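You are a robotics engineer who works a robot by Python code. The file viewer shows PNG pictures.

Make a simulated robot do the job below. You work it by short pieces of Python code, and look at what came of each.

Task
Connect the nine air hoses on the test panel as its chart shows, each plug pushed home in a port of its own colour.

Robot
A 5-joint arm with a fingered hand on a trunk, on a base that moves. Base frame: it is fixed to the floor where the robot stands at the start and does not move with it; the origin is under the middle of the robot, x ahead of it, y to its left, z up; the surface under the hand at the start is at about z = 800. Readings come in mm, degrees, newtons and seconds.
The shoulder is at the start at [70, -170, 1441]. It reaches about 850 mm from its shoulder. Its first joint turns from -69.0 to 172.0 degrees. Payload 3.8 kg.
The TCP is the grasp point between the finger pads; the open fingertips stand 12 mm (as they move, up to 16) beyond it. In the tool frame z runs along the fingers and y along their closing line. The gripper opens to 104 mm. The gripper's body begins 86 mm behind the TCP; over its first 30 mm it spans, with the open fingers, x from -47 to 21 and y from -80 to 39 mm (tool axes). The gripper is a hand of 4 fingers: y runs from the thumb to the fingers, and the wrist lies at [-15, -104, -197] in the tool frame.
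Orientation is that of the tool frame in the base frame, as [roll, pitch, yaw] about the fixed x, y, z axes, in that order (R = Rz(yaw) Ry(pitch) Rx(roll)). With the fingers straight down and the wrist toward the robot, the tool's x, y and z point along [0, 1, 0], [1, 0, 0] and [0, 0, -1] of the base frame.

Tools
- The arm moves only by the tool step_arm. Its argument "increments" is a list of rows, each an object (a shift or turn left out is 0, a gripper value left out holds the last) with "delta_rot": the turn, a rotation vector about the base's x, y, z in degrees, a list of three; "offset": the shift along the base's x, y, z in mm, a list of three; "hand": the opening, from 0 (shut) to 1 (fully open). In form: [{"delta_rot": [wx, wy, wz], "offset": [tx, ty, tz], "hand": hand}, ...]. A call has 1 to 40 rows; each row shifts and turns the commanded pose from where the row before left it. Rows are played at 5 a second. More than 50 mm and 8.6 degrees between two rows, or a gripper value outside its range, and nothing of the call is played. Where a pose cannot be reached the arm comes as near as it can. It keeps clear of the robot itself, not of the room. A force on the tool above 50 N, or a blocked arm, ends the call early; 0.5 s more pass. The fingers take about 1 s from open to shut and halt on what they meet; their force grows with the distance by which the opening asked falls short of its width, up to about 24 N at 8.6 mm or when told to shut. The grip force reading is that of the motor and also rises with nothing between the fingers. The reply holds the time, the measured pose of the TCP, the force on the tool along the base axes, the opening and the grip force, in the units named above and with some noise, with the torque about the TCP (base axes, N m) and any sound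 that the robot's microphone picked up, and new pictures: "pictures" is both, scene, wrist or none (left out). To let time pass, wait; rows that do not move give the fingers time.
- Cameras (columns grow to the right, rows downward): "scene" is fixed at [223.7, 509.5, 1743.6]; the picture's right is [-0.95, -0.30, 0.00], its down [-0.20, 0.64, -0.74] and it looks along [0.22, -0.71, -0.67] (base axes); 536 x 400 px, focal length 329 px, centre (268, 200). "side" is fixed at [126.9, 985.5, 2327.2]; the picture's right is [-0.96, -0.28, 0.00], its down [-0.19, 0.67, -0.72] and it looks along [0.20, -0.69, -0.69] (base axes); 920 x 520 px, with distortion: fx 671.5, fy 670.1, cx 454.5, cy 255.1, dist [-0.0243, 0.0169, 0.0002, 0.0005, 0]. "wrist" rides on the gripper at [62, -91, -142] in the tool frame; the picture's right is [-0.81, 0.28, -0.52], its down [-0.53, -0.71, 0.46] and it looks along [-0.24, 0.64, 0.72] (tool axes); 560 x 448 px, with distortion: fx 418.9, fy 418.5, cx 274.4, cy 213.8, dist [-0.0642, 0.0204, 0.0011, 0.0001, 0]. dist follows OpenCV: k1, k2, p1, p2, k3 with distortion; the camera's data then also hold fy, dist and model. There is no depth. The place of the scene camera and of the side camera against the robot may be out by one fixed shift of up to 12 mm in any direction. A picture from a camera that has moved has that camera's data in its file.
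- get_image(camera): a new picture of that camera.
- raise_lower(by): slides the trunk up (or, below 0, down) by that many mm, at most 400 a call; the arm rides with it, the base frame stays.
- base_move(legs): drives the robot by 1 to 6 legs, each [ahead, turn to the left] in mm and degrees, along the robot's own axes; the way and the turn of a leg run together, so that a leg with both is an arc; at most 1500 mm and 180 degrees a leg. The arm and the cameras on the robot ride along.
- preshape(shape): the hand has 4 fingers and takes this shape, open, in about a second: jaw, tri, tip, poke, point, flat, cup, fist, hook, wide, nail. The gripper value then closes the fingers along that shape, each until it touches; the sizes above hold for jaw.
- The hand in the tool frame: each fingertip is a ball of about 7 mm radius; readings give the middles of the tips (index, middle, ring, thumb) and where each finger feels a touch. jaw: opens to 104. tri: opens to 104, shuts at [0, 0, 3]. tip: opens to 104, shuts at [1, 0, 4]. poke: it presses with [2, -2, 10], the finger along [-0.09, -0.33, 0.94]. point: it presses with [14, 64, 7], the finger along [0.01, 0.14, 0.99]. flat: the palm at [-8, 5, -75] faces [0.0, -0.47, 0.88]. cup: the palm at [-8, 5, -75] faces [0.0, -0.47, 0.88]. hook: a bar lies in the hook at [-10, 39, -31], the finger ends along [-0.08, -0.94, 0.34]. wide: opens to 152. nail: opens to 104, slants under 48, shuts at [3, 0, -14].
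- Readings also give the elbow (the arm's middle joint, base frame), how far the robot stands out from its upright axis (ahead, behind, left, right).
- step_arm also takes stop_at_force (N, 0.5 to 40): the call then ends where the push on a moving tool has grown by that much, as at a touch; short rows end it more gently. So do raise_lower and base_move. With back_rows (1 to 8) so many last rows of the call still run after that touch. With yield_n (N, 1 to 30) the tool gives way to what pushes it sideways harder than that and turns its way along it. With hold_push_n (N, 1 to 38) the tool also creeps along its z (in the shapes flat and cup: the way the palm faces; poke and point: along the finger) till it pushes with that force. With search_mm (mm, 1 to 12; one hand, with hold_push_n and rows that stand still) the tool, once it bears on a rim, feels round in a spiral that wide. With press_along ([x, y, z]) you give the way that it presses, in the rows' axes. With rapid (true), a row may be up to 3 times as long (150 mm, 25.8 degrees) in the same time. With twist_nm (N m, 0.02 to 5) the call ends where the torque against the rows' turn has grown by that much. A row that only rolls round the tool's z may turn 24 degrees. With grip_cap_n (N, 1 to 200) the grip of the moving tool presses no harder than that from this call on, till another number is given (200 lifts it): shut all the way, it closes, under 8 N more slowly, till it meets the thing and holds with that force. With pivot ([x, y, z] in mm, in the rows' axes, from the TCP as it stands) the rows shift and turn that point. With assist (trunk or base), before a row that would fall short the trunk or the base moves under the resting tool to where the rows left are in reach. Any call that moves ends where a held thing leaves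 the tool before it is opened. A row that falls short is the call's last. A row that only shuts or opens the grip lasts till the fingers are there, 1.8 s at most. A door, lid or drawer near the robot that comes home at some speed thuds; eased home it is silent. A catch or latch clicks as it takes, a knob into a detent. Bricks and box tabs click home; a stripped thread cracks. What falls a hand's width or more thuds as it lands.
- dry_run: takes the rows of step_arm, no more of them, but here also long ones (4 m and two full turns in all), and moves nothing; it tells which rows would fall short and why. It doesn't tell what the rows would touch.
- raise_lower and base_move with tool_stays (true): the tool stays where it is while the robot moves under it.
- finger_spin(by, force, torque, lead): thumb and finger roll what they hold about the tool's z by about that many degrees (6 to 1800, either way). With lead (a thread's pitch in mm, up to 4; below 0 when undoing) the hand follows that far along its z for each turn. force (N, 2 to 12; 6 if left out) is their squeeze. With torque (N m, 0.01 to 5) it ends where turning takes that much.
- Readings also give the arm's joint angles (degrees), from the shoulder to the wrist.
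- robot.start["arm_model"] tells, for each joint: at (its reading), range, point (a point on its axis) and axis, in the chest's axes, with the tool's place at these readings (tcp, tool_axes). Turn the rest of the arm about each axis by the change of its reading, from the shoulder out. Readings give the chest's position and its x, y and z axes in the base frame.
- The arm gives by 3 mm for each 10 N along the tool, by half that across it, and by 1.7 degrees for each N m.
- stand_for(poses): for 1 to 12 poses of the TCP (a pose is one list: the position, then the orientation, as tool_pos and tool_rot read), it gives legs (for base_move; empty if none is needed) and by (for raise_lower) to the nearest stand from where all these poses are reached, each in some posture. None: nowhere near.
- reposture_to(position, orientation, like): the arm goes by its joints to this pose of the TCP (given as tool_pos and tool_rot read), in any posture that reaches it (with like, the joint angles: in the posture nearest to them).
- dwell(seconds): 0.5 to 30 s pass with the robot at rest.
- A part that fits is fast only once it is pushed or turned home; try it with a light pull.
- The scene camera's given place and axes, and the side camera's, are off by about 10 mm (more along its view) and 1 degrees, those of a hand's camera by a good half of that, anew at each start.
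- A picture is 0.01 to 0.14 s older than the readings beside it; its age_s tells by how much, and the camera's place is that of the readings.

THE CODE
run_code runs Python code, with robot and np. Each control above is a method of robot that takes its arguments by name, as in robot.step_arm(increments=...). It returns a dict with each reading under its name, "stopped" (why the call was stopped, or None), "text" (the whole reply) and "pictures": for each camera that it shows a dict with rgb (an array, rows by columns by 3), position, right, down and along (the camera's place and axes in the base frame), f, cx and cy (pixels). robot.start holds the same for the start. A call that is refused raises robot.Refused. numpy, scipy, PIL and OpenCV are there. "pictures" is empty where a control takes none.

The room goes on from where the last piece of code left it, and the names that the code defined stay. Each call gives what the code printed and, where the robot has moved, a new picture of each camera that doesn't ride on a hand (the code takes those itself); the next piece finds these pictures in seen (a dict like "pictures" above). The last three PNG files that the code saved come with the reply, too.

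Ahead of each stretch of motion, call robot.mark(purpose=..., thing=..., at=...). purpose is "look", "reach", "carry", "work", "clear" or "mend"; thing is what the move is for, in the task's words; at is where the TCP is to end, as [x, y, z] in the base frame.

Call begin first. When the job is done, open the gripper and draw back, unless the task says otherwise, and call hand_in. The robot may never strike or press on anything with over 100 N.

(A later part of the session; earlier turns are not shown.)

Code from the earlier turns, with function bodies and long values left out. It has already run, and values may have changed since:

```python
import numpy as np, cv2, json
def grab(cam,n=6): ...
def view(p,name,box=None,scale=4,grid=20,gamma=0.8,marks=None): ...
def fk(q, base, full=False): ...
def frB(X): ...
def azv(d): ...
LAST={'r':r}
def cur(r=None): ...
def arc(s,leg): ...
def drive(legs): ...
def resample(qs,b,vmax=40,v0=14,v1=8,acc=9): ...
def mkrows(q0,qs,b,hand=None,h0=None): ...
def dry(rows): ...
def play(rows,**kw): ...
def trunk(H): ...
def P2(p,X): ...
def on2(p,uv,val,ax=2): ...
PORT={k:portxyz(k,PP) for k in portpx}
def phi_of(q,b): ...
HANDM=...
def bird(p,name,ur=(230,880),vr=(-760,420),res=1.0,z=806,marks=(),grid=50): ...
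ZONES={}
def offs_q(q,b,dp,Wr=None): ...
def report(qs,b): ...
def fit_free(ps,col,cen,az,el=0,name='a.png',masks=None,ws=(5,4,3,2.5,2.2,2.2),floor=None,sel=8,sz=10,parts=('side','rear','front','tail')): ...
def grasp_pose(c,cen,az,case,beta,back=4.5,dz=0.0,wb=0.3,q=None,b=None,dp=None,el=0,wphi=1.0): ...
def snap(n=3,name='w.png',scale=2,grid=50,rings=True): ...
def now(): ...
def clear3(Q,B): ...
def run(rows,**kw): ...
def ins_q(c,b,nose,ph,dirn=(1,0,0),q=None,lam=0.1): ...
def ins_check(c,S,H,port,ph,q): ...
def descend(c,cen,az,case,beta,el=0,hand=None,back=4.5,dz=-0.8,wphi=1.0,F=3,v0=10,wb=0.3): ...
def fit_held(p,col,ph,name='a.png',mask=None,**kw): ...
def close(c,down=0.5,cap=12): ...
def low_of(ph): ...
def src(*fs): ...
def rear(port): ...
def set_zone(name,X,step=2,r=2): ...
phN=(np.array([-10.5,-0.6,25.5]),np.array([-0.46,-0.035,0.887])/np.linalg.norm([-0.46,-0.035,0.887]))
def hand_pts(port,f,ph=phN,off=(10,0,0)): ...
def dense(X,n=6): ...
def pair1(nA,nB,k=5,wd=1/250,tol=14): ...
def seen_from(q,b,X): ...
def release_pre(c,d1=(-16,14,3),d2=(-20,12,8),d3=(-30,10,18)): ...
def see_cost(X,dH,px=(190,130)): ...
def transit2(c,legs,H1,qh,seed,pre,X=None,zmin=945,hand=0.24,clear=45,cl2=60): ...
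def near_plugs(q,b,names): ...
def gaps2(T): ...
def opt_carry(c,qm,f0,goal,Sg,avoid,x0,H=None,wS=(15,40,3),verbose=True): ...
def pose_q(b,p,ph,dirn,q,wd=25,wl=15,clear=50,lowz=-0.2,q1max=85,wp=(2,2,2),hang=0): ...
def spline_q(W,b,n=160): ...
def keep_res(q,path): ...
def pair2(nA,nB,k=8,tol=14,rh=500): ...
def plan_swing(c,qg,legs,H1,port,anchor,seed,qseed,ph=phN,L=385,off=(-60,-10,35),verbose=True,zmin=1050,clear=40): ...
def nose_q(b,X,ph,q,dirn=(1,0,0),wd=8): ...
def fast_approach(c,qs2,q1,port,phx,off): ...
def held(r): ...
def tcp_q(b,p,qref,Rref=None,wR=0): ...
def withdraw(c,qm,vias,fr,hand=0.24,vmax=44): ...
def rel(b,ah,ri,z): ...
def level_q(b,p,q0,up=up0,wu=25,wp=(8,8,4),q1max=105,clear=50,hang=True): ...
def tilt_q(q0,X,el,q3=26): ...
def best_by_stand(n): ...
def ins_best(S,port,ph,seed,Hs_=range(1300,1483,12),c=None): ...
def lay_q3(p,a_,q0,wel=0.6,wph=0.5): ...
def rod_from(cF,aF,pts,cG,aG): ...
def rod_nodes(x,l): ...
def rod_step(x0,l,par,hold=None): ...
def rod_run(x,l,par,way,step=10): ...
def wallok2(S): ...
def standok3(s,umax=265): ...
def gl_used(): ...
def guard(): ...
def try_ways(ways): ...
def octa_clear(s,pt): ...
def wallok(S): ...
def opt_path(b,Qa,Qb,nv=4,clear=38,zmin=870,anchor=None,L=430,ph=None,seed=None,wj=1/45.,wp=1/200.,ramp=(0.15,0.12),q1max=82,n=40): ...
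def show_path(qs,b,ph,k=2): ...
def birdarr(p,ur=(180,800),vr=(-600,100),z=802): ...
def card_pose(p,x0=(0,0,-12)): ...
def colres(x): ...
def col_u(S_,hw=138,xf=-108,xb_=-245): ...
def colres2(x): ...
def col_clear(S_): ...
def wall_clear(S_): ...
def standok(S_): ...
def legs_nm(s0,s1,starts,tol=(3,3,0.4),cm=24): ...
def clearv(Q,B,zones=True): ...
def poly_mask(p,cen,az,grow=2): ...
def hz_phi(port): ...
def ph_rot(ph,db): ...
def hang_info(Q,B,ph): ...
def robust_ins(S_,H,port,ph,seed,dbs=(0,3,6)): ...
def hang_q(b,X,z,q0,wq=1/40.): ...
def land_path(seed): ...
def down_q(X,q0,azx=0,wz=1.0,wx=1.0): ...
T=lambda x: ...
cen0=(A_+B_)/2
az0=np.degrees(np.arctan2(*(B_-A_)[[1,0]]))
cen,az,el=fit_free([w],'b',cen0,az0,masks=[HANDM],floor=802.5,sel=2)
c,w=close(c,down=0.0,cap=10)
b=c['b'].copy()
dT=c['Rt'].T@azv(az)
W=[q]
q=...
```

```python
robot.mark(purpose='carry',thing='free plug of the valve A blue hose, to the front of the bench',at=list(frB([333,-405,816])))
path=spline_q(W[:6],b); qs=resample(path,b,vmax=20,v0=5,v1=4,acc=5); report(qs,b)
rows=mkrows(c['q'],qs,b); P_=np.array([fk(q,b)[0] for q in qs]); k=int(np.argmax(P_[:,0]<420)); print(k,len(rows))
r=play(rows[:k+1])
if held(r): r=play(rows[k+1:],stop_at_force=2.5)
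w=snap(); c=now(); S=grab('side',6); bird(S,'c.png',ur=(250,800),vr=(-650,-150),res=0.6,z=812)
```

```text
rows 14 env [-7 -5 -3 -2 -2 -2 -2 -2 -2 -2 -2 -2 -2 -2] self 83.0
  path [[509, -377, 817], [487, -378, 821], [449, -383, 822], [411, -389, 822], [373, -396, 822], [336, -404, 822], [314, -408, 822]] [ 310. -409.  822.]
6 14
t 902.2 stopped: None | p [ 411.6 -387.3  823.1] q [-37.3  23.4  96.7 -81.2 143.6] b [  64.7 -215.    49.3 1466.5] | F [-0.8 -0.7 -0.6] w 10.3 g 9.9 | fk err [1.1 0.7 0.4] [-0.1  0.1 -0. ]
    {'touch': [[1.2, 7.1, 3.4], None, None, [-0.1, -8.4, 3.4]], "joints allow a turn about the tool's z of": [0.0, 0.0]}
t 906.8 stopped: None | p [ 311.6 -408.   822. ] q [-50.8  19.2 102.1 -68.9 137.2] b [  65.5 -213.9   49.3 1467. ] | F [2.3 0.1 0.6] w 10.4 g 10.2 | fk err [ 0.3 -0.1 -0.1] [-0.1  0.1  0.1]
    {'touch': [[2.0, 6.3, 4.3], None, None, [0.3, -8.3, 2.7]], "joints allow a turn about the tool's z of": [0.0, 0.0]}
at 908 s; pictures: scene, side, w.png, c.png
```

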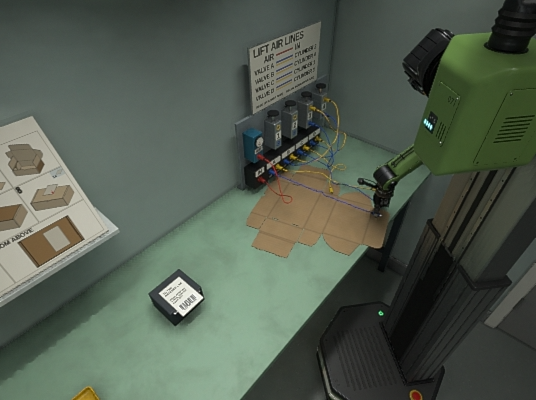

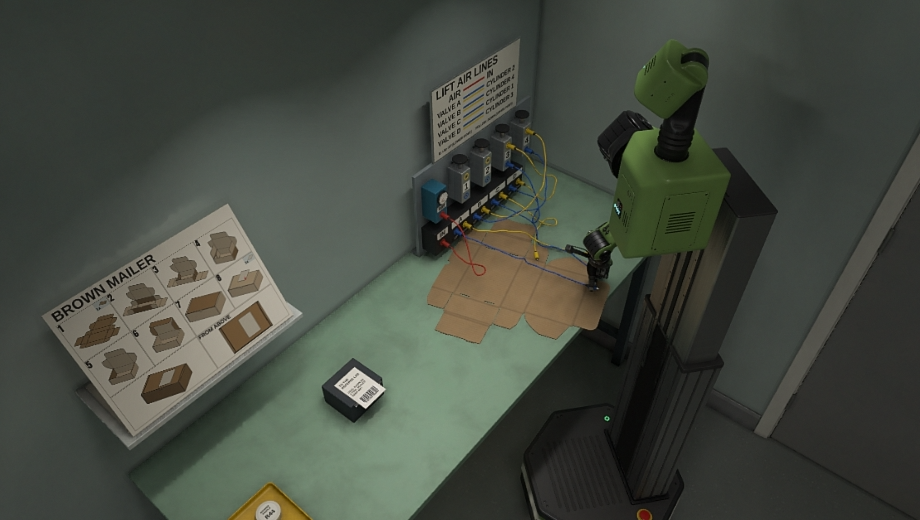

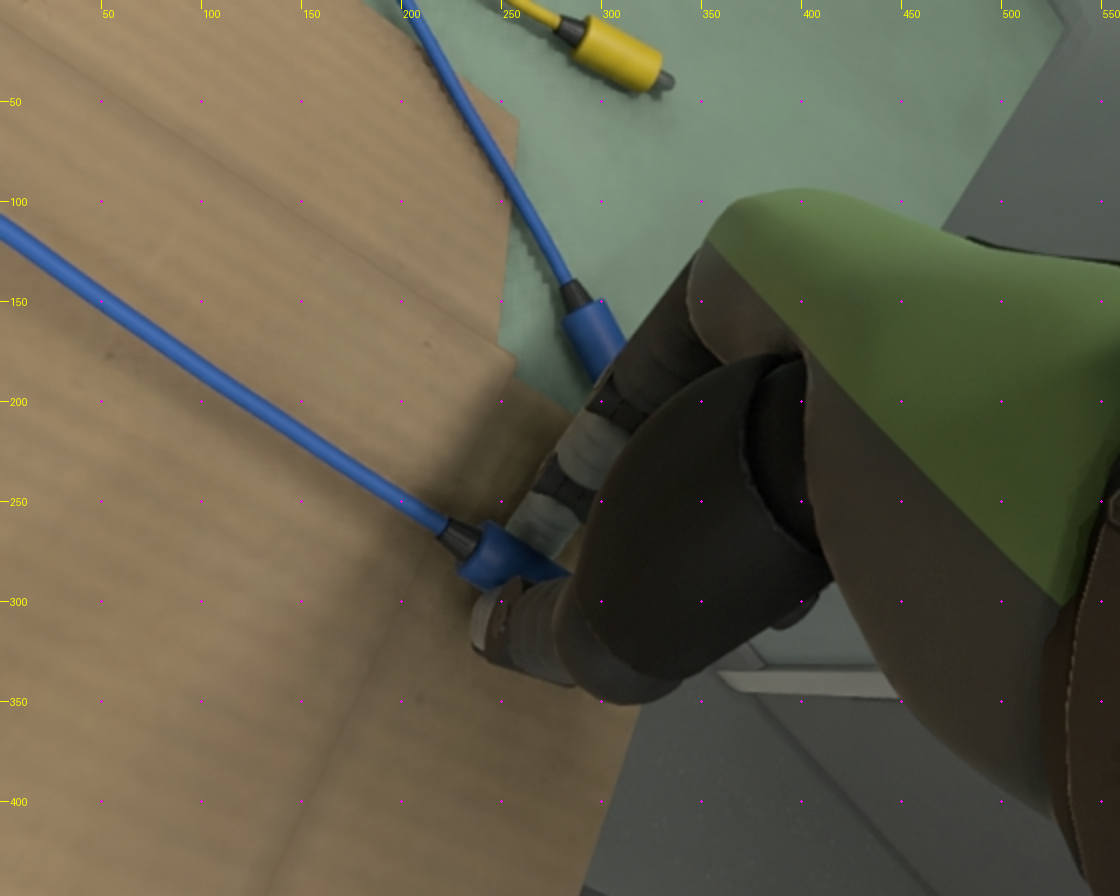

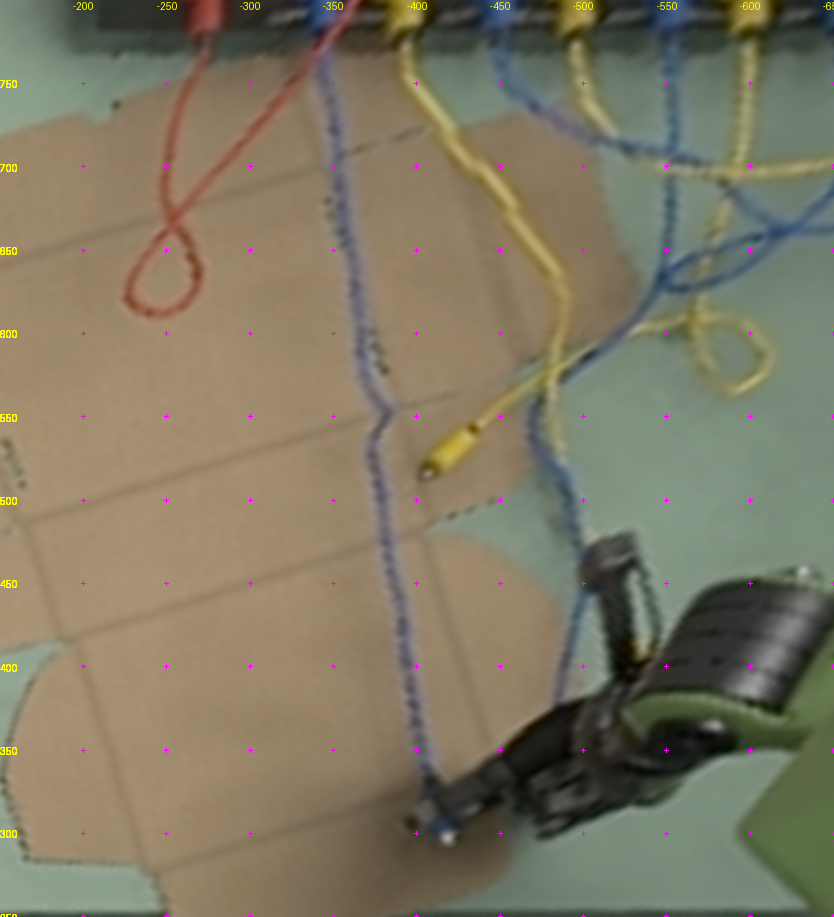

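```python
qe=lay_q3(np.array([326,-405,815.]),-165,c['q'])
qm_=lay_q3(np.array([318,-406.5,818.]),-165,c['q'])
qs=resample(spline_q([c['q'],qm_,qe],b),b,vmax=8,v0=4,v1=3,acc=3)
r=play(mkrows(c['q'],qs,b))
r=play([{'hand':0.13},{},{'hand':0.2},{},{}])
w=snap(); c=now(); S=grab('side',6); bird(S,'c.png',ur=(250,800),vr=(-650,-150),res=0.6,z=812)
```

```text
-165 [-49.  20. 101. -71. 138.] az -165.0 el 9.0 phi -13.0 tips z [811. 819.] nose z 819.0 [29.0, 213.0, 226.0, 87.0]
-165 [-50.  19. 102. -71. 138.] az -165.0 el 9.0 phi -14.0 tips z [814. 823.] nose z 822.0 [31.0, 221.0, 229.0, 85.0]
t 908.8 stopped: None | p [ 325.4 -406.2  819.6] q [-48.5  19.8 100.9 -71.1 137.4] b [  65.4 -213.9   49.3 1467. ] | F [ 1.   0.1 -0.6] w 10.4 g 9.9 | fk err [-0.1 -0.1  0.2] [-0.1 -0.   0. ]
    {'touch': [[0.4, 6.2, 4.0], None, None, [0.6, -7.4, 3.5]], "joints allow a turn about the tool's z of": [0.0, 0.0]}
t 910.3 stopped: None | p [ 324.9 -406.   819.9] q [-48.5  19.8 101.  -71.2 137.4] b [  65.3 -213.8   49.3 1467. ] | F [0.4 0.1 0.8] w 21.0 g 0.0 | fk err [-0.5 -0.3  0.2] [-0.1 -0.   0. ]
    {'mean force': [0.18, 0.31, 0.48], 'touch': [[2.9, 18.0, 12.1], None, None, None], "joints allow a turn about the tool's z of": [0.0, 0.0]}
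at 910 s; pictures: scene, side, w.png, c.png
```

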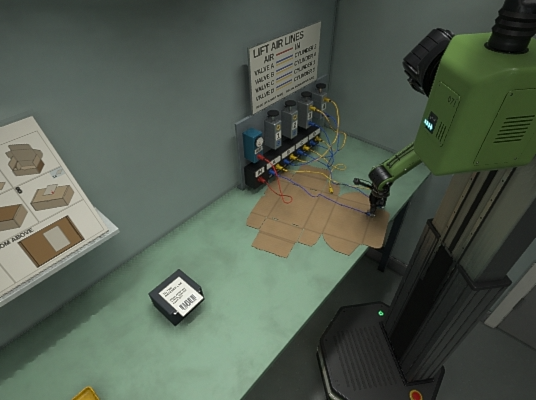

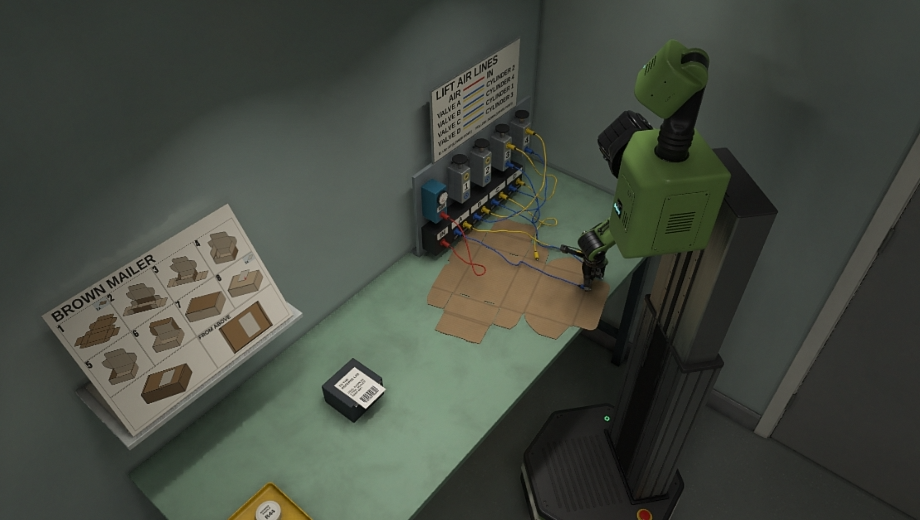

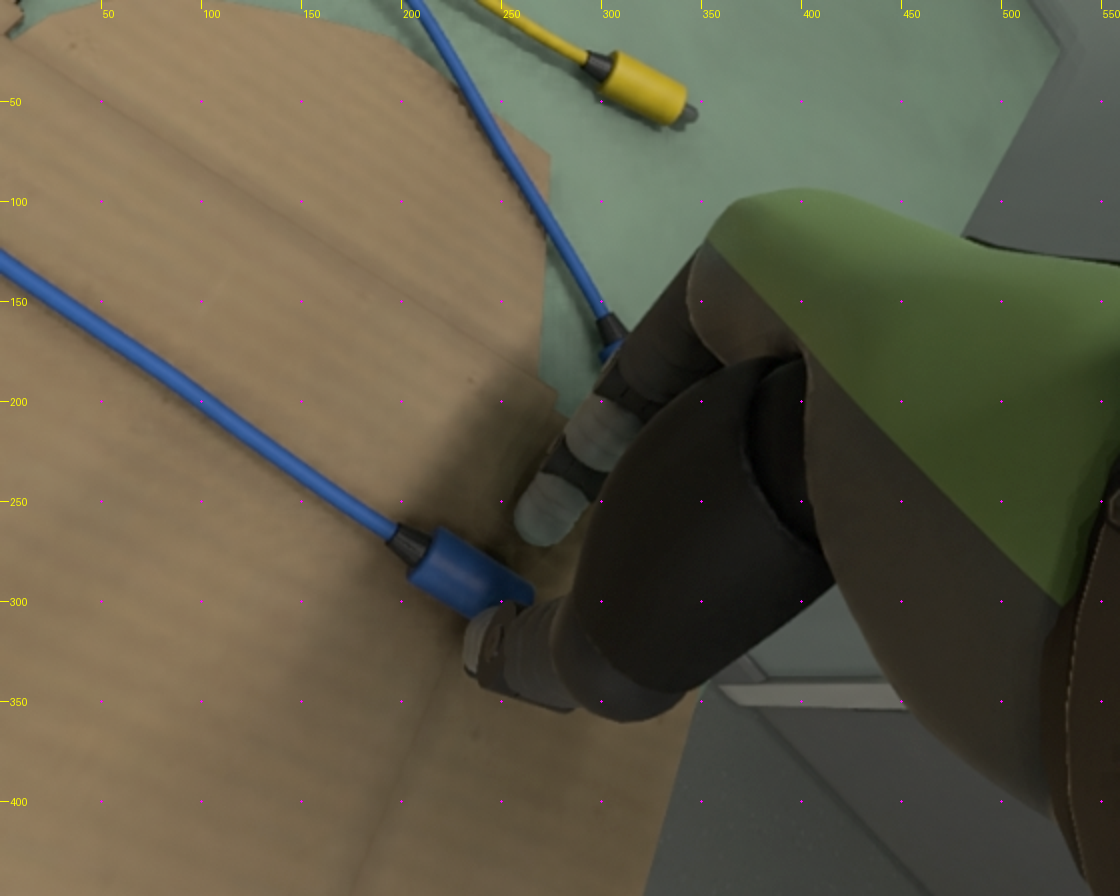

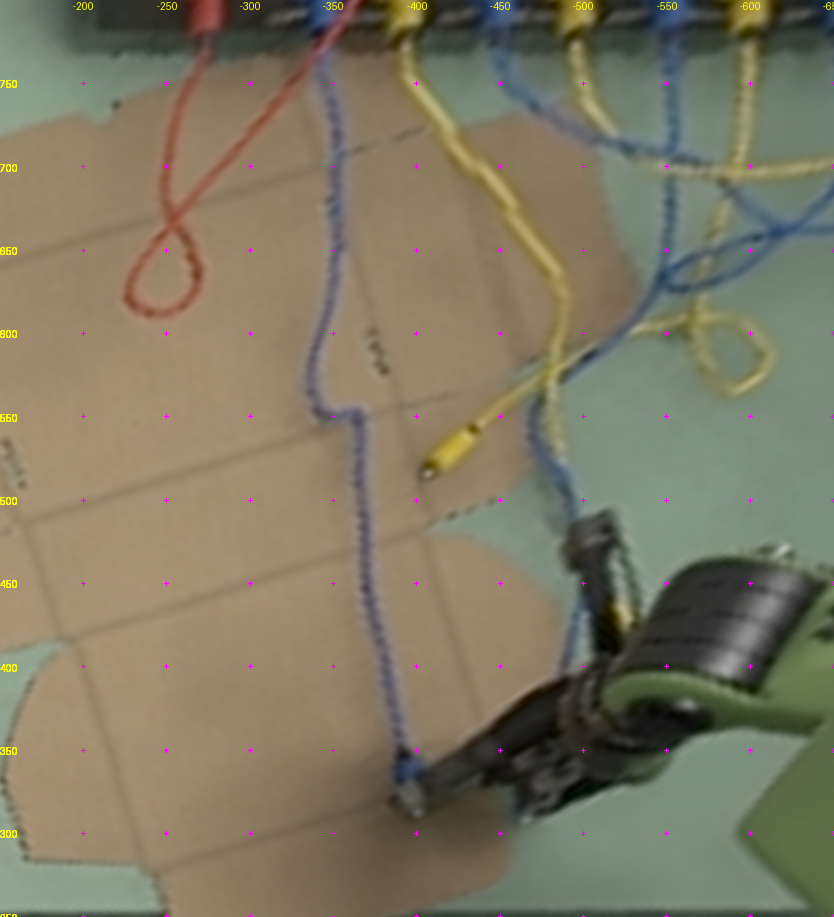

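```python
A_=on2(w,(212,276),809.5); B_=on2(w,(258,305),809.5); az0=np.degrees(np.arctan2(*(B_-A_)[[1,0]])); cen0=A_+13*azv(az0); print(cen0,az0)
cen,az,el=fit_free([w],'b',cen0,az0,masks=[HANDM],floor=802.5,sel=2); w0=w
b=c['b'].copy()
for H in (1440,1455,1467,1480):
    qg,i=grasp_pose(c,cen,az,2,30.3,q=np.array([-10,18,53,-107,91.]),b=np.r_[b[:3],H]); print(H,qg.round(),i,[float(x[0].round()) for x in clear3(qg,np.r_[b[:3],H])])
```

```text
[ 330.428 -398.017  809.5  ] -166.69953379617778
free fit [ 330.8 -397.8  809.9 -166.2    1.7   -0.1] n [66] rms 0.59
1440 [  -7.   17.   52. -114.   88.] {'e': 9.14, 'beta': 25.6, 'phi': 0.0, 'yaw': -4.1} [-4.0, 50.0, 94.0, 119.0]
1455 [  -4.   17.   45. -112.   88.] {'e': 0.0, 'beta': 24.2, 'phi': 1.0, 'yaw': -2.5} [-2.0, 50.0, 92.0, 122.0]
1467 [  -1.   16.   39. -107.   89.] {'e': 0.0, 'beta': 25.1, 'phi': 0.8, 'yaw': -1.8} [1.0, 51.0, 93.0, 121.0]
1480 [   1.   16.   32. -102.   90.] {'e': 0.0, 'beta': 26.4, 'phi': 0.5, 'yaw': -1.1} [5.0, 53.0, 94.0, 119.0]
at 910 s; pictures: a.png
```

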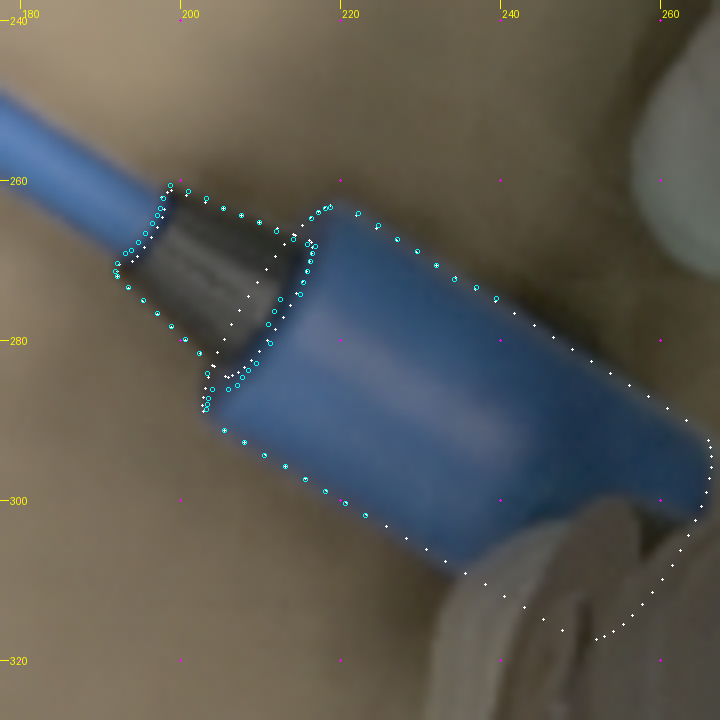

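```python
res=[]
for a in (-30,-15,0,15,30,45):
    for t in (-2,-3,-4,-5,-6,-7):
        s=arc(b[:3],(a,t))
        for H in (1467,1478):
            b1=np.r_[s,H]; qg,i=grasp_pose(c,cen,az,2,30.3,q=np.array([-10,18,53,-107,91.]),b=b1); sc=abs(i['beta']-30.3)*0.5+abs(i['phi'])+abs(i['yaw'])+i['e']
            if sc<0.9: 
                o=robust_ins(s,H,'2b',phN,[-30,56,84,-45,-65],dbs=(0,3)); print(a,t,H,s.round(1),qg.round(),round(sc,2),o.round(1).tolist())
```

```text
-30 -2 1467 [  45.3 -236.2   47.3] [  -0.   16.   45. -109.   92.] 0.35 [[74.8, 79.5, 0.0, 19.5, 79.0], [77.2, 80.1, 0.0, 20.6, 78.2]]
-15 -2 1467 [  55.3 -225.    47.3] [  -2.   16.   46. -109.   91.] 0.85 [[73.0, 79.2, 0.0, 19.6, 80.9], [76.7, 80.3, 0.0, 20.5, 80.0]]
-15 -2 1478 [  55.3 -225.    47.3] [  -1.   16.   41. -106.   92.] 0.5 [[70.3, 77.2, 0.0, 20.6, 78.8], [74.4, 78.5, 0.0, 21.4, 78.0]]
0 -2 1478 [  65.3 -213.8   47.3] [  -2.   16.   42. -106.   92.] 0.7 [[66.7, 76.2, 2.3, 21.1, 80.6], [73.0, 78.4, 0.0, 21.5, 79.8]]
0 -3 1467 [  65.3 -213.8   46.3] [  -5.   16.   49. -110.   92.] 0.15 [[71.0, 78.3, 0.1, 20.0, 82.6], [75.4, 79.8, 0.0, 20.7, 81.8]]
15 -3 1478 [  75.3 -202.7   46.3] [  -5.   16.   46. -106.   92.] 0.0 [[71.0, 74.5, 3.0, 21.9, 82.2], [70.9, 77.6, 0.0, 21.9, 81.5]]
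15 -4 1467 [  75.4 -202.8   45.3] [  -7.   16.   52. -110.   92.] 0.5 [[67.6, 77.1, 2.6, 20.6, 84.2], [73.8, 79.2, 0.0, 21.0, 83.5]]
30 -4 1467 [  85.6 -191.8   45.3] [  -9.   16.   53. -109.   92.] 0.45 [[72.9, 74.5, 4.3, 21.8, 85.9], [71.5, 78.6, 0.1, 21.3, 85.1]]
30 -4 1478 [  85.6 -191.8   45.3] [  -7.   16.   49. -106.   92.] 0.65 [[71.7, 72.8, 4.2, 23.0, 83.7], [67.7, 76.6, 1.2, 22.4, 83.1]]
45 -4 1478 [  95.8 -180.7   45.3] [  -9.   16.   50. -106.   92.] 0.15 [[69.1, 66.9, 5.5, 26.9, 85.1], [72.1, 74.9, 3.4, 23.3, 84.7]]
45 -5 1467 [  96.  -181.    44.3] [ -11.   16.   56. -109.   92.] 0.4 [[70.4, 68.4, 3.8, 25.2, 87.4], [67.9, 77.3, 2.8, 22.0, 86.7]]
at 910 s; pictures: none, as the robot has not moved
```

```python
for k in [k for k in ZONES if k.startswith('hAb') or k.startswith('pAb')]: del ZONES[k]
leg=(-18,-2.4); b1=np.r_[arc(b[:3],leg),b[3]]
qg,i=grasp_pose(c,cen,az,2,30.3,q=np.array([-3,17,48,-109,91.]),b=b1); print(qg.round(),i)
qh=offs_q(qg,b1,azv(az)*-6+[0,0,30]); print(qh.round(),fk(qh,b)[0].round(),fk(qh,b1)[0].round())
q1=offs_q(c['q'],b,[2,1,16]); 
path=opt_path(b,[c['q'],q1],[qh],nv=2,clear=25,zmin=850)
qs=resample(path,b,vmax=42,v0=8,v1=8); report(qs,b); rows=mkrows(c['q'],qs,b,hand=0.21); print(dry(rows))
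```

```text
[  -2.   16.   46. -109.   92.] {'e': 0.0, 'beta': 30.4, 'phi': -0.0, 'yaw': 0.0}
[  -6.   17.   59. -114.   91.] [ 371. -365.  830.] [ 353. -391.  830.]
cost 6.21 [[-49, 30, 111, -84, 116], [-42, 40, 109, -91, 85]]
rows 21 env [ 2 15 23 31 40 50 60 70 80 89 95 89 75 62 48 35 23 16 12 10 10] self 89.0
  path [[325, -405, 826], [348, -410, 855], [388, -416, 884], [431, -419, 912], [472, -447, 898], [438, -435, 856], [386, -383, 833]] [ 371. -365.  830.]
every row is in reach
at 910 s; pictures: scene, side
```

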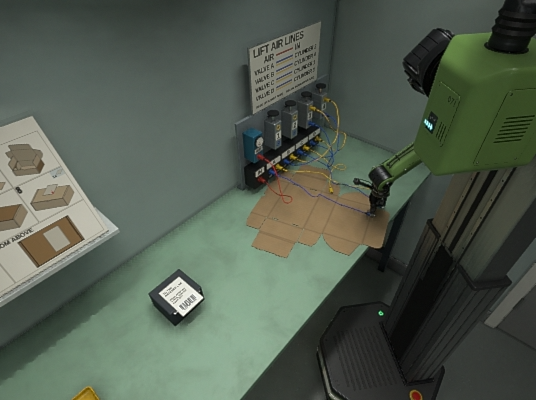

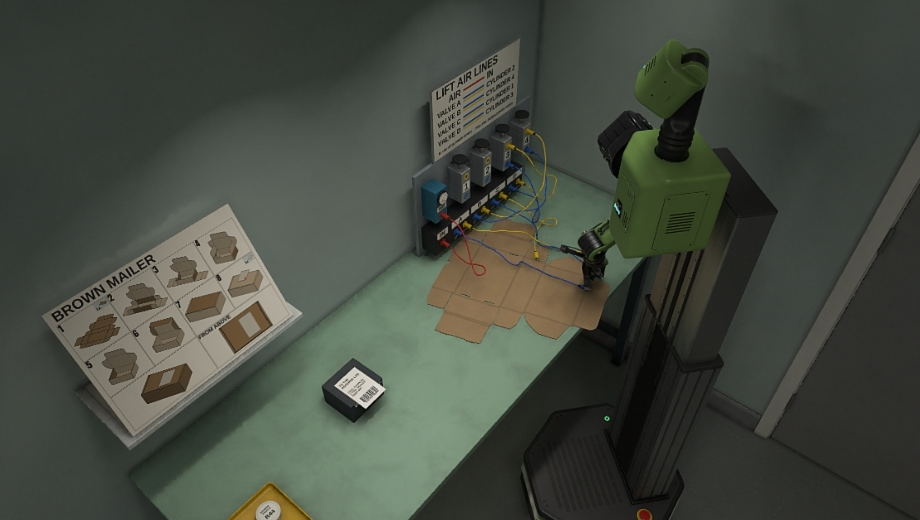

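```python
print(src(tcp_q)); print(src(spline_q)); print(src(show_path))
pg=fk(qg,b1)[0]; print(pg)
qh=tcp_q(b1,pg+azv(az)*-6+[0,0,28],qg+np.array([-4,1,6,3,0]),None,wR=0); print(qh.round(),fk(qh,b1)[0].round(),fk(qh,b)[0].round(),[float(x[0].round()) for x in clear3(qh,b1)],seen_from(qh,b1,cen))
```

```text
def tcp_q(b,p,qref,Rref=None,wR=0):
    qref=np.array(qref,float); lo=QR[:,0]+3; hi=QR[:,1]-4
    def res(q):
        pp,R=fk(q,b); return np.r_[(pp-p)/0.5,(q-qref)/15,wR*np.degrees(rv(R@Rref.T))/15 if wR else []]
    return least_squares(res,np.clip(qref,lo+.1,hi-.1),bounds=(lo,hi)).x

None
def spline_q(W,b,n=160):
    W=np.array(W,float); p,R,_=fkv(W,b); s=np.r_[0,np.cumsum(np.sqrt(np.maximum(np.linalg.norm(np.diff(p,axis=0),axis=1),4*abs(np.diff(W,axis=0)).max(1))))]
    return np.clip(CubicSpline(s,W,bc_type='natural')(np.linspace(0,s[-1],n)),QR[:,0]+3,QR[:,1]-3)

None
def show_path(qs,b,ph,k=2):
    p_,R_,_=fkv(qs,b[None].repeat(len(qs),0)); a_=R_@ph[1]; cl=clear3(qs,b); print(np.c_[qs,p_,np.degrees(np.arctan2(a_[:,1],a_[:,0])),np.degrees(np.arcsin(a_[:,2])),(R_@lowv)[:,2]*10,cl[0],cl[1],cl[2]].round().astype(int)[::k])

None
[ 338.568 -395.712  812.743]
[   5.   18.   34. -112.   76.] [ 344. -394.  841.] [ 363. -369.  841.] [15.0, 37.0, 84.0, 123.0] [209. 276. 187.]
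at 910 s; pictures: none, as the robot has not moved
```

```python
for be in (34,37,40):
    qx,i=grasp_pose(c,cen+azv(az)*-5+[0,0,26],az,2,be,q=qg+np.array([-8,0,18,0,0]),b=b1,wb=1.0,wphi=0.3); print(be,qx.round(),i,fk(qx,b1)[0].round(),seen_from(qx,b1,cen),[float(x[0].round()) for x in clear3(qx,b1)])
qh,i=grasp_pose(c,cen+azv(az)*-5+[0,0,26],az,2,37,q=qg+np.array([-8,0,18,0,0]),b=b1,wb=1.0,wphi=0.3)
ph_=fk(qh,b)[0]; p0=fk(c['q'],b)[0]
W=[c['q'],q1]+[tcp_q(b,p0+(ph_-p0)*f+[0,0,h],c['q']+(qh-c['q'])*f) for f,h in ((0.3,22),(0.65,14))]+[qh]
qs=resample(spline_q(W,b),b,vmax=42,v0=8,v1=8); report(qs,b); print(qs.round().astype(int)[::2]); rows=mkrows(c['q'],qs,b,hand=0.21); print(dry(rows))
```

```text
34 [  -8.   17.   62. -114.   95.] {'e': 12.89, 'beta': 36.6, 'phi': 0.8, 'yaw': -1.4} [ 350. -391.  829.] [242. 308. 195.] [32.0, 68.0, 130.0, 113.0]
37 [ -10.   17.   66. -114.   98.] {'e': 12.35, 'beta': 39.5, 'phi': 1.2, 'yaw': -1.4} [ 350. -391.  830.] [243. 309. 196.] [34.0, 70.0, 139.0, 106.0]
40 [ -12.   17.   69. -114.  100.] {'e': 10.81, 'beta': 42.2, 'phi': 1.6, 'yaw': -1.3} [ 349. -391.  831.] [242. 309. 196.] [37.0, 73.0, 149.0, 100.0]
rows 12 env [ 3 15 20 21 20 19 18 17  9  5  3  2] self 79.0
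  path [[326, -406, 827], [328, -404, 839], [332, -399, 844], [336, -395, 845], [340, -392, 844], [345, -389, 842], [350, -384, 841], [355, -377, 840], [365, -368, 831], [370, -364, 826], [372, -363, 824], [373, -362, 824]] [ 373. -362.  824.]
[[ -49   20  103  -72  138]
 [ -48   21  106  -80  134]
 [ -39   20  102  -94  122]
 [ -28   18   92 -107  113]
 [ -17   17   77 -112  104]
 [ -11   17   67 -112   99]]
every row is in reach
at 910 s; pictures: scene, side
```

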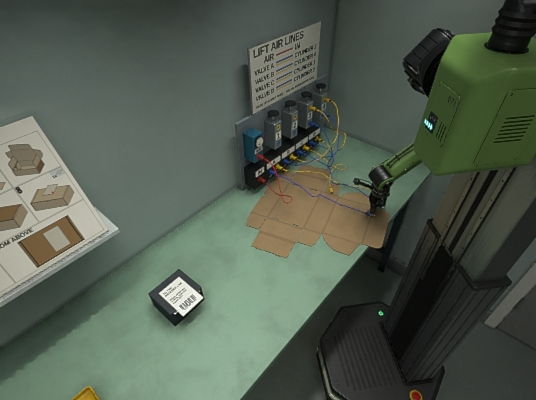

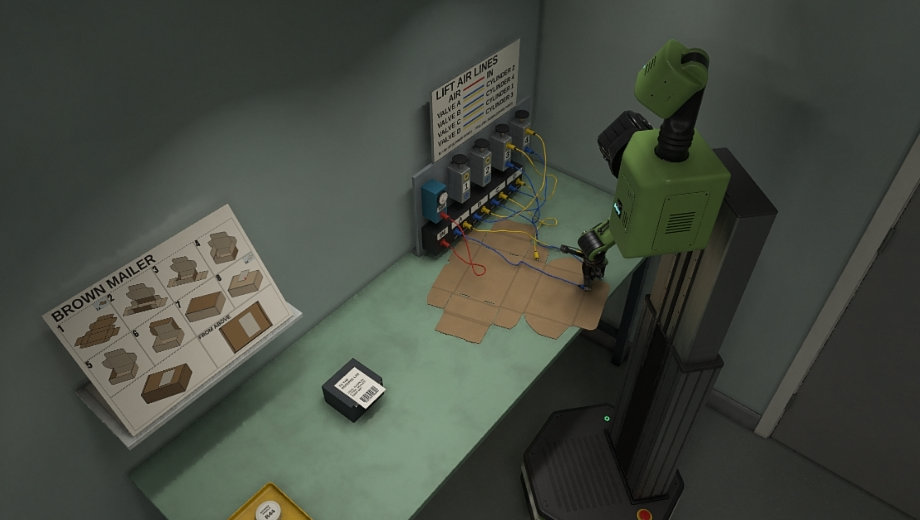

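```python
leg=(-10,-2.4); H1=1480; b1=np.r_[arc(b[:3],leg),H1]; bh=np.r_[b[:3],H1]
qg,i=grasp_pose(c,cen,az,2,30.3,q=np.array([-3,17,48,-109,91.]),b=b1); print(qg.round(),i)
qh,i=grasp_pose(c,cen+azv(az)*-5+[0,0,25],az,2,32,q=qg+np.array([-8,0,18,0,0]),b=b1,wb=1.0,wphi=0.3); print(qh.round(),i,fk(qh,b1)[0].round(),fk(qh,bh)[0].round())
print(robust_ins(b1,1470,'2b',phN,[-30,56,84,-45,-65]).round(1).tolist(),robust_ins(b1,H1,'2b',phN,[-30,56,84,-45,-65]).round(1).tolist())
ph_=fk(qh,bh)[0]; p0=fk(c['q'],bh)[0]
W=[c['q']]+[tcp_q(bh,p0+(ph_-p0)*f+[0,0,h],c['q']+(qh-c['q'])*f) for f,h in ((0.15,9),(0.4,12),(0.7,8))]+[qh]
qs=resample(spline_q(W,bh),bh,vmax=42,v0=8,v1=8); report(qs,bh); print(qs.round().astype(int)[::2])
```

```text
[  -1.   16.   42. -105.   92.] {'e': 0.0, 'beta': 31.1, 'phi': -0.2, 'yaw': 0.4}
[  -6.   17.   54. -113.   94.] {'e': 0.0, 'beta': 32.0, 'phi': 1.6, 'yaw': -0.3} [ 343. -394.  838.] [ 357. -375.  838.]
[[71.6, 78.4, 0.0, 53.7, 80.9], [75.6, 79.6, 0.0, 53.9, 80.1], [77.7, 80.3, 0.0, 54.4, 79.1]] [[69.2, 76.6, 0.1, 54.8, 79.0], [73.5, 78.0, 0.0, 54.9, 78.2], [76.0, 78.8, 0.0, 55.5, 77.3]]
rows 13 env [11 15 19 22 23 23 23 23 18 14 13 13 13] self 76.0
  path [[326, -405, 835], [328, -403, 838], [330, -401, 843], [334, -398, 846], [337, -395, 847], [340, -392, 846], [343, -390, 845], [346, -386, 845], [352, -380, 840], [357, -376, 835], [359, -375, 834], [359, -374, 834], [360, -374, 834]] [ 360. -374.  834.]
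[[ -48   20  101  -73  136]
 [ -45   20  102  -81  130]
 [ -37   19   98  -96  121]
 [ -27   18   88 -107  111]
 [ -16   17   73 -112  101]
 [  -9   17   60 -112   96]
 [  -6   17   54 -112   94]]
at 910 s; pictures: none, as the robot has not moved
```

```python
robot.mark(purpose='reach',thing='free plug of the valve A blue hose, inserting grip',at=list(frB(fk(qg,b1)[0])))
trunk(H1); cb=cur()
r=run(mkrows(cb['q'],qs,cb['b'],hand=0.21))
r=drive([leg]); w=snap(); c=now(); print(c['b'])
cen,az,el=fit_free([w],'b',cen,az,masks=[HANDM],floor=802.5,sel=2)
print(grasp_pose(c,cen,az,2,30.3,dz=-1.3))
```

```text
t 911.2 stopped: None | p [ 324.8 -406.6  831.6] q [-48.8  19.9 101.5 -71.4 137.6] b [  65.  -213.8   49.3 1478.1] | F [0.2 0.5 0.5] w 21.5 g 0.0 | fk err [ 0.  -0.7 -1.1] [-0.1  0.   0.1]
t 914.2 stopped: None | p [ 358.6 -374.8  830.3] q [  -5.7   16.8   54.3 -112.    93.6] b [  65.  -213.6   49.3 1478.1] | F [ 0.7 -0.8 -0.1] w 22.6 g 0.2 | fk err [-1.3 -1.6 -1.6] [-0.1  0.1  0.1]
    {"joints allow a turn about the tool's z of": [0.0, 0.0]}
t 915.0 stopped: None | p [ 343.6 -398.9  830.8] q [  -5.9   16.8   54.5 -112.    93.6] b [  57.1 -224.8   46.7 1477.2] | F [-0.6 -0.2 -0.2] w 22.6 g 0.0 | fk err [-0.1 -0.6 -0.2] [ 0.2 -0.2  0. ]
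[  57.067 -224.788   46.735 1477.2  ]
free fit [ 329.7 -399.6  810.2 -168.7    2.9   -0.1] n [67] rms 0.47
(array([   2.967,   15.933,   33.849, -103.984,   91.077]), {'e': 0.0, 'beta': 28.4, 'phi': 0.3, 'yaw': -0.6})
at 915 s; pictures: scene, side, w.png, a.png
```

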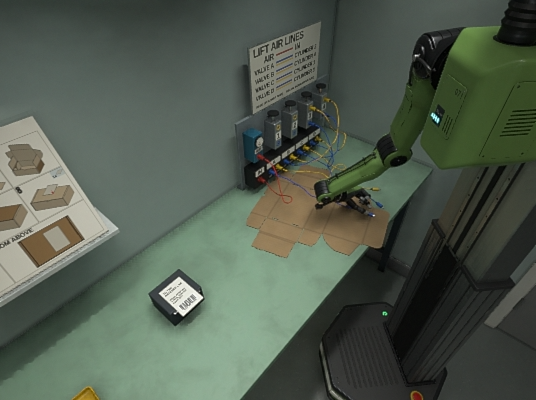

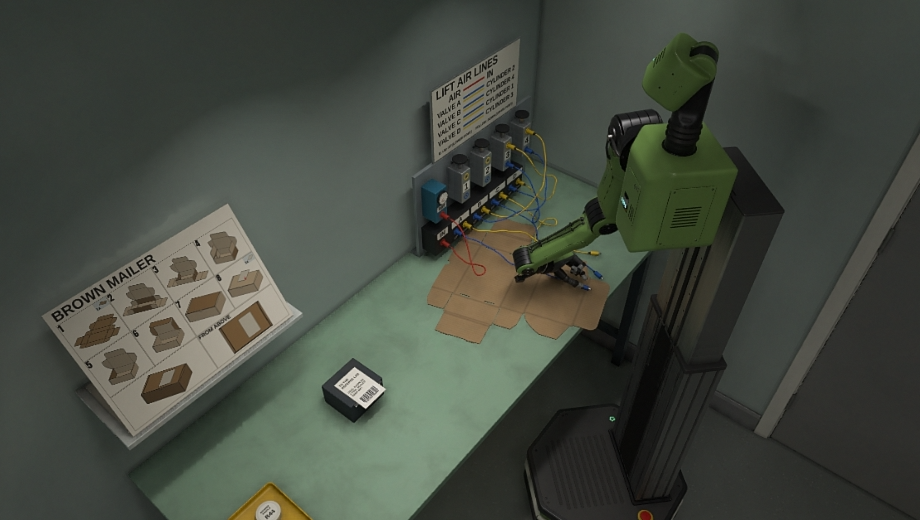

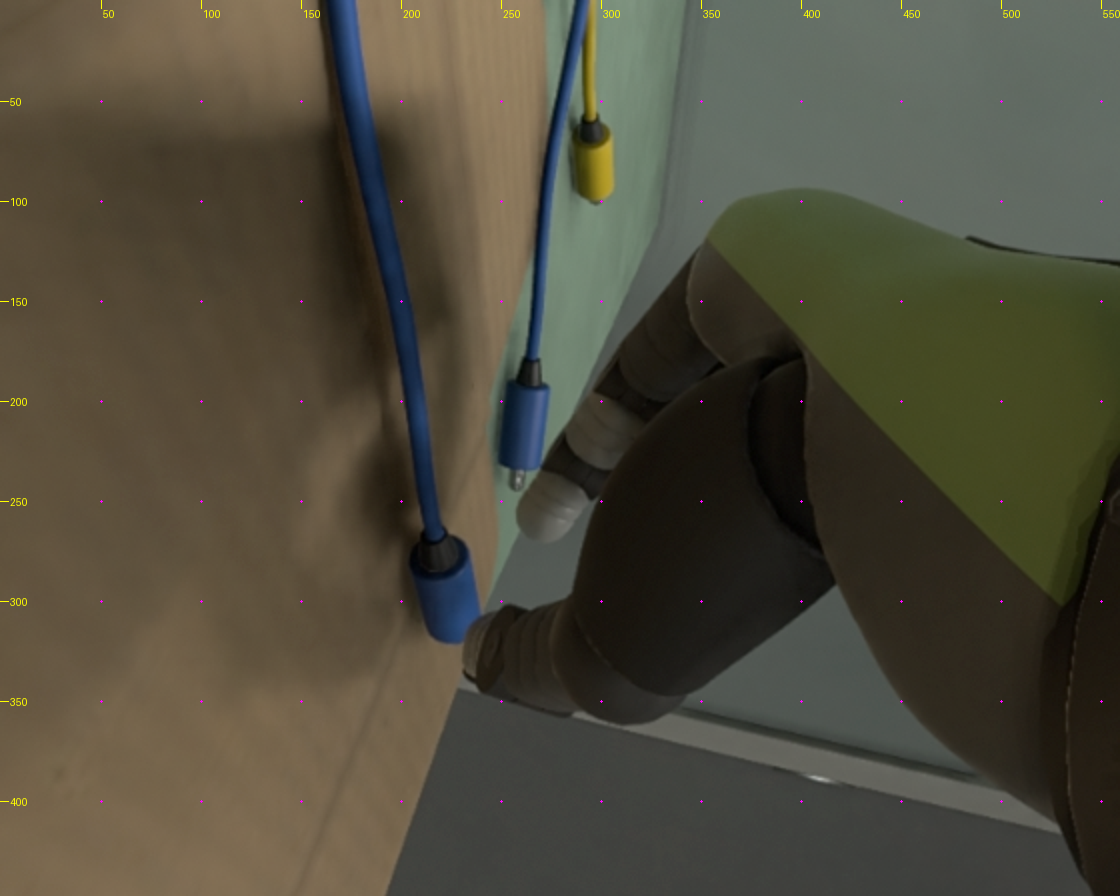

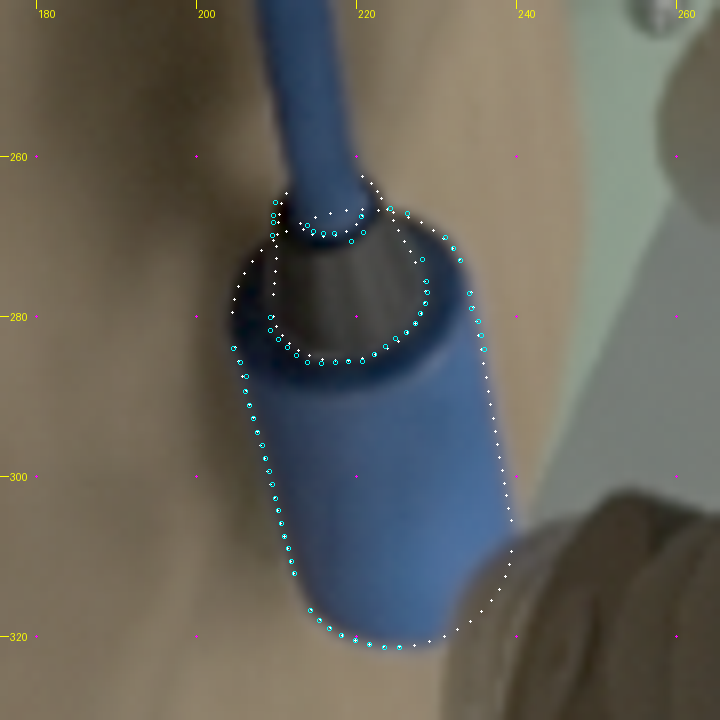

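```python
c1,a1_,e1_=fit_free([w0,w],'b',cen,az,masks=[HANDM,HANDM],ws=(4,3,2.5,2.2,2.2),floor=None,sel=2,name=None)
c2,a2_,e2_=fit_free([w],'b',cen,az,masks=[HANDM],ws=(4,3,2.5,2.2,2.2),floor=None,sel=2,name=None)
c3,a3_,e3_=fit_free([w0,w],'b',cen,az,masks=[HANDM,HANDM],ws=(4,3,2.5,2.2,2.2),floor=802.5,sel=2,name=None)
for a_ in (-166,-167,-168): print(a_,grasp_pose(c,cen,a_,2,30.3,dz=-1.3))
print(c['dp'],c['pt'],c['p'])
```

```text
free fit [ 331.1 -397.8  810.9 -168.5    3.    -0.3] n [44, 67] rms 0.78
free fit [ 333.8 -395.8  811.7 -167.7    2.5   -0.2] n [66] rms 0.44
free fit [ 330.9 -398.2  810.6 -168.5    3.2   -0.3] n [41, 67] rms 0.79
-166 (array([  -1.819,   15.859,   43.724, -106.064,   92.468]), {'e': 0.0, 'beta': 31.5, 'phi': -0.3, 'yaw': 0.6})
-167 (array([  -0.398,   15.87 ,   40.822, -105.594,   92.075]), {'e': 0.0, 'beta': 30.5, 'phi': -0.0, 'yaw': 0.1})
-168 (array([   1.347,   15.897,   37.221, -104.844,   91.558]), {'e': 0.0, 'beta': 29.4, 'phi': 0.2, 'yaw': -0.3})
[ 0.202 -0.079 -0.539] [ 343.845 -398.366  830.475] [ 343.552 -398.893  830.8  ]
at 915 s; pictures: none, as the robot has not moved
```

```python
cen=np.array([331,-398.5,810.7]); az=-167.5; b=c['b'].copy()
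qg,i=grasp_pose(c,cen,az,2,30.3,dz=-1.3); print(qg.round(),i)
port='2b'; q0,e=ins_q(c,b,PORT[port],phN,q=[-30,56,84,-45,-65]); print(q0.round(),e,phi_of(q0,b))
qa,e=ins_q(c,b,PORT[port]+[-24,0,2],phN,q=q0); qb_,e2=ins_q(c,b,PORT[port]+[-60,5,10],phN,q=qa,lam=0.3); print(qa.round(),e,qb_.round(),e2)
ins_check(c,b,b[3],port,phN,q0)
ql=offs_q(qg,b,[6,1,14]); print(ql.round())
anchor=PORT['Ab']+[-35,0,0]
path=opt_path(b,[qg,ql],[qb_,qa],nv=4,clear=38,zmin=880,anchor=anchor,L=400,ph=phN)
qs=resample(path,b,vmax=42,v0=8,v1=6); print(len(qs)); show_path(qs,b,phN)
```

```text
[   1.   16.   39. -105.   92.] {'e': 0.0, 'beta': 30.0, 'phi': 0.1, 'yaw': -0.1}
[-26.  52.  83. -46. -71.] 0.0009630109764370146 74.9
[-33.  56.  89. -45. -61.] 0.0410804935202497 [-41.  59.  98. -50. -54.] 0.27143146401603047
1477.2 [-35.  57.  90. -43. -58.] [-26.  52.  83. -46. -71.] [-21.  51.  79. -47. -77.] e 0.0 0.01 phi 68.3 77.4 dir [-0.1 -0.7] [-0. -0.] [-0.   0.1] clear [25.0, 55.0, 168.0, 245.0]
[  -2.   17.   46. -110.   91.]
cost 2.9 [[-10, 33, 64, -108, 54], [-20, 35, 83, -96, 27], [-31, 44, 98, -80, 0], [-39, 53, 102, -64, -28]]
33
[[   0   16   41 -107   93  337 -393  815 -170   -3  -10   16   61  107]
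 [  -3   18   48 -111   88  357 -408  835 -167   -2  -10   34   61  112]
 [  -6   25   55 -111   75  407 -454  866 -159    1  -10   62   65  130]
 [  -9   32   62 -109   59  455 -494  899 -147    3  -10   92   53  153]
 [ -12   35   68 -106   47  481 -506  916 -134    5   -9  104   38  165]
 [ -16   35   75 -102   37  489 -498  914 -122    3   -9  100   40  177]
 [ -19   35   82  -97   28  492 -486  909 -110    0   -8   94   51  193]
 [ -23   37   88  -91   19  509 -483  916  -97   -3   -8  100   48  211]
 [ -27   40   93  -86   10  534 -485  932  -84   -4   -8  115   50  228]
 [ -31   44   97  -81    1  559 -484  948  -70   -4   -7  131   44  238]
 [ -34   47  100  -75   -8  580 -480  961  -57   -3   -7  142   47  237]
 [ -36   50  101  -70  -18  598 -474  970  -44   -3   -6  149   51  235]
 [ -39   53  102  -64  -28  616 -469  978  -31   -3   -6  146   52  231]
 [ -41   56  102  -59  -37  636 -461  988  -18   -3   -5  139   57  225]
 [ -42   59  101  -53  -48  662 -452  998   -6   -3   -4  121   65  216]
 [ -37   58   94  -47  -58  701 -452  997    1   -1   -3   83   63  193]
 [ -33   56   89  -45  -61  717 -455  991    0    0   -3   67   55  182]]
at 915 s; pictures: none, as the robot has not moved
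```

```python
c,w=descend(c,cen,az,2,30.3,hand=0.205,back=4.5,dz=-1.3,F=3)
view(w,'a.png',(215,235,305,345),8,grid=10)
print(P2(w,cen-13*azv(az)))
```

```text
{'e': 0.0, 'beta': 30.0, 'phi': 0.1, 'yaw': -0.1} [12.0, 61.0, 107.0, 118.0]
t 916.8 stopped: None | p [ 339.7 -395.1  811.1] q [   0.5   15.9   39.3 -105.4   91.9] b [  58.9 -222.6   46.7 1477.9] | F [0.3 0.9 1.8] w 22.0 g 0.1 | fk err [-0.1 -0.3 -1.7] [-0.1 -0.   0. ]
    {'touch': [[4.4, 19.1, 11.3], None, None, [3.7, -20.4, 11.2]], "joints allow a turn about the tool's z of": [0.0, 0.0]}
[264.5   275.899]
at 917 s; pictures: scene, side, a.png
```

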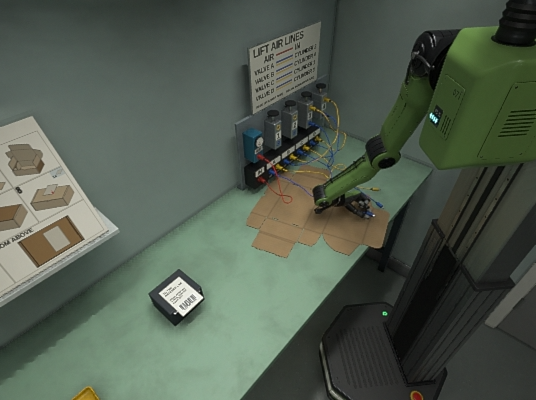

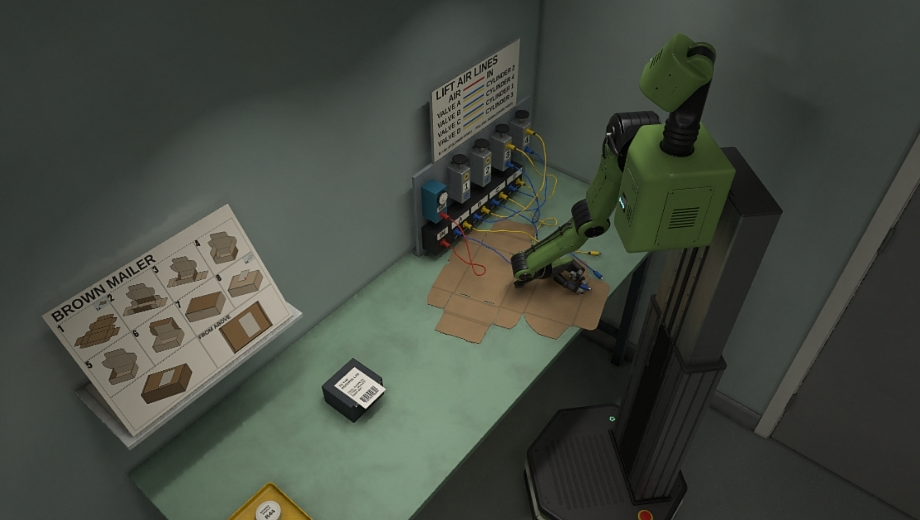

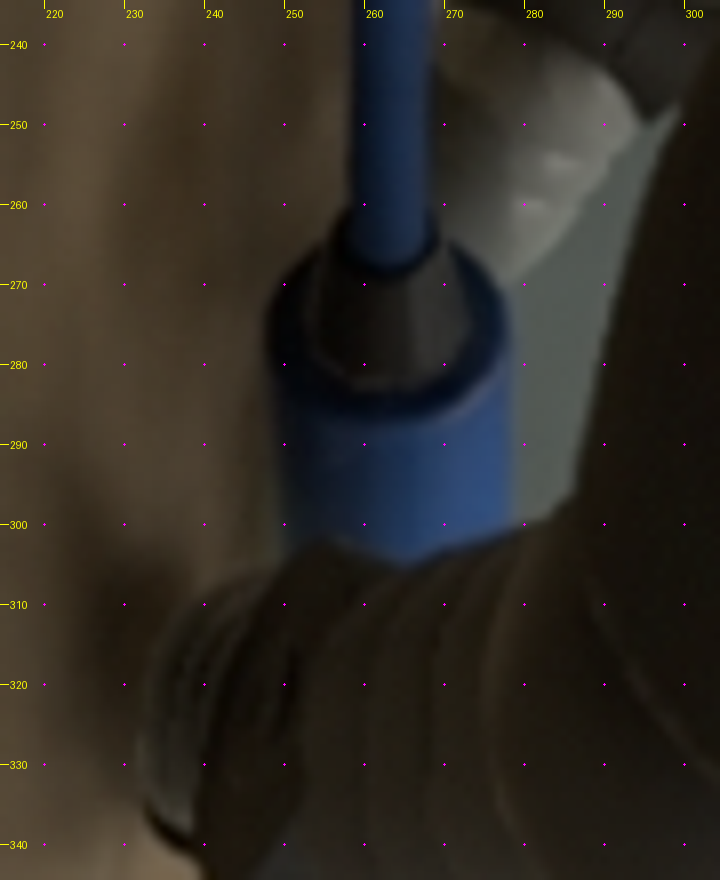

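```python
c,w=close(c,down=-1.4,cap=12); r=LAST['r']
yg=(r['fingertips'][0][1]+r['fingertips'][3][1])/2
ph=fit_held(w,'b',phN,ygrip=yg); print(ph,low_of(ph))
```

```text
t 918.3 stopped: None | p [ 339.8 -394.8  812.4] q [   0.2   15.9   40.1 -105.8   92. ] b [  59.1 -222.9   46.7 1477.8] | F [ 0.2 -0.5 -0.8] w 10.4 g 12.6 | fk err [-0.5 -0.1 -1.1] [-0.1  0.   0. ]
    {'mean force': [0.17, -0.18, 0.18], 'touch': [[0.5, 6.9, 3.7], None, None, [-0.2, -7.2, 3.5]], "joints allow a turn about the tool's z of": [0.0, 0.0]}
   tips [1.2, 10.6, 4.0] [0.3, -11.7, 2.9]
held n 39 rms 0.73 dr -0.2 | ahead 3.8 low -1.0 y -0.5 beta -31.0 yaw -2.0 nose [-13.5  -1.5  25.4]
(array([-13.548,  -1.489,  25.419]), array([-0.515, -0.036,  0.856])) -0.8830529721372692
at 918 s; pictures: scene, side, a.png
```

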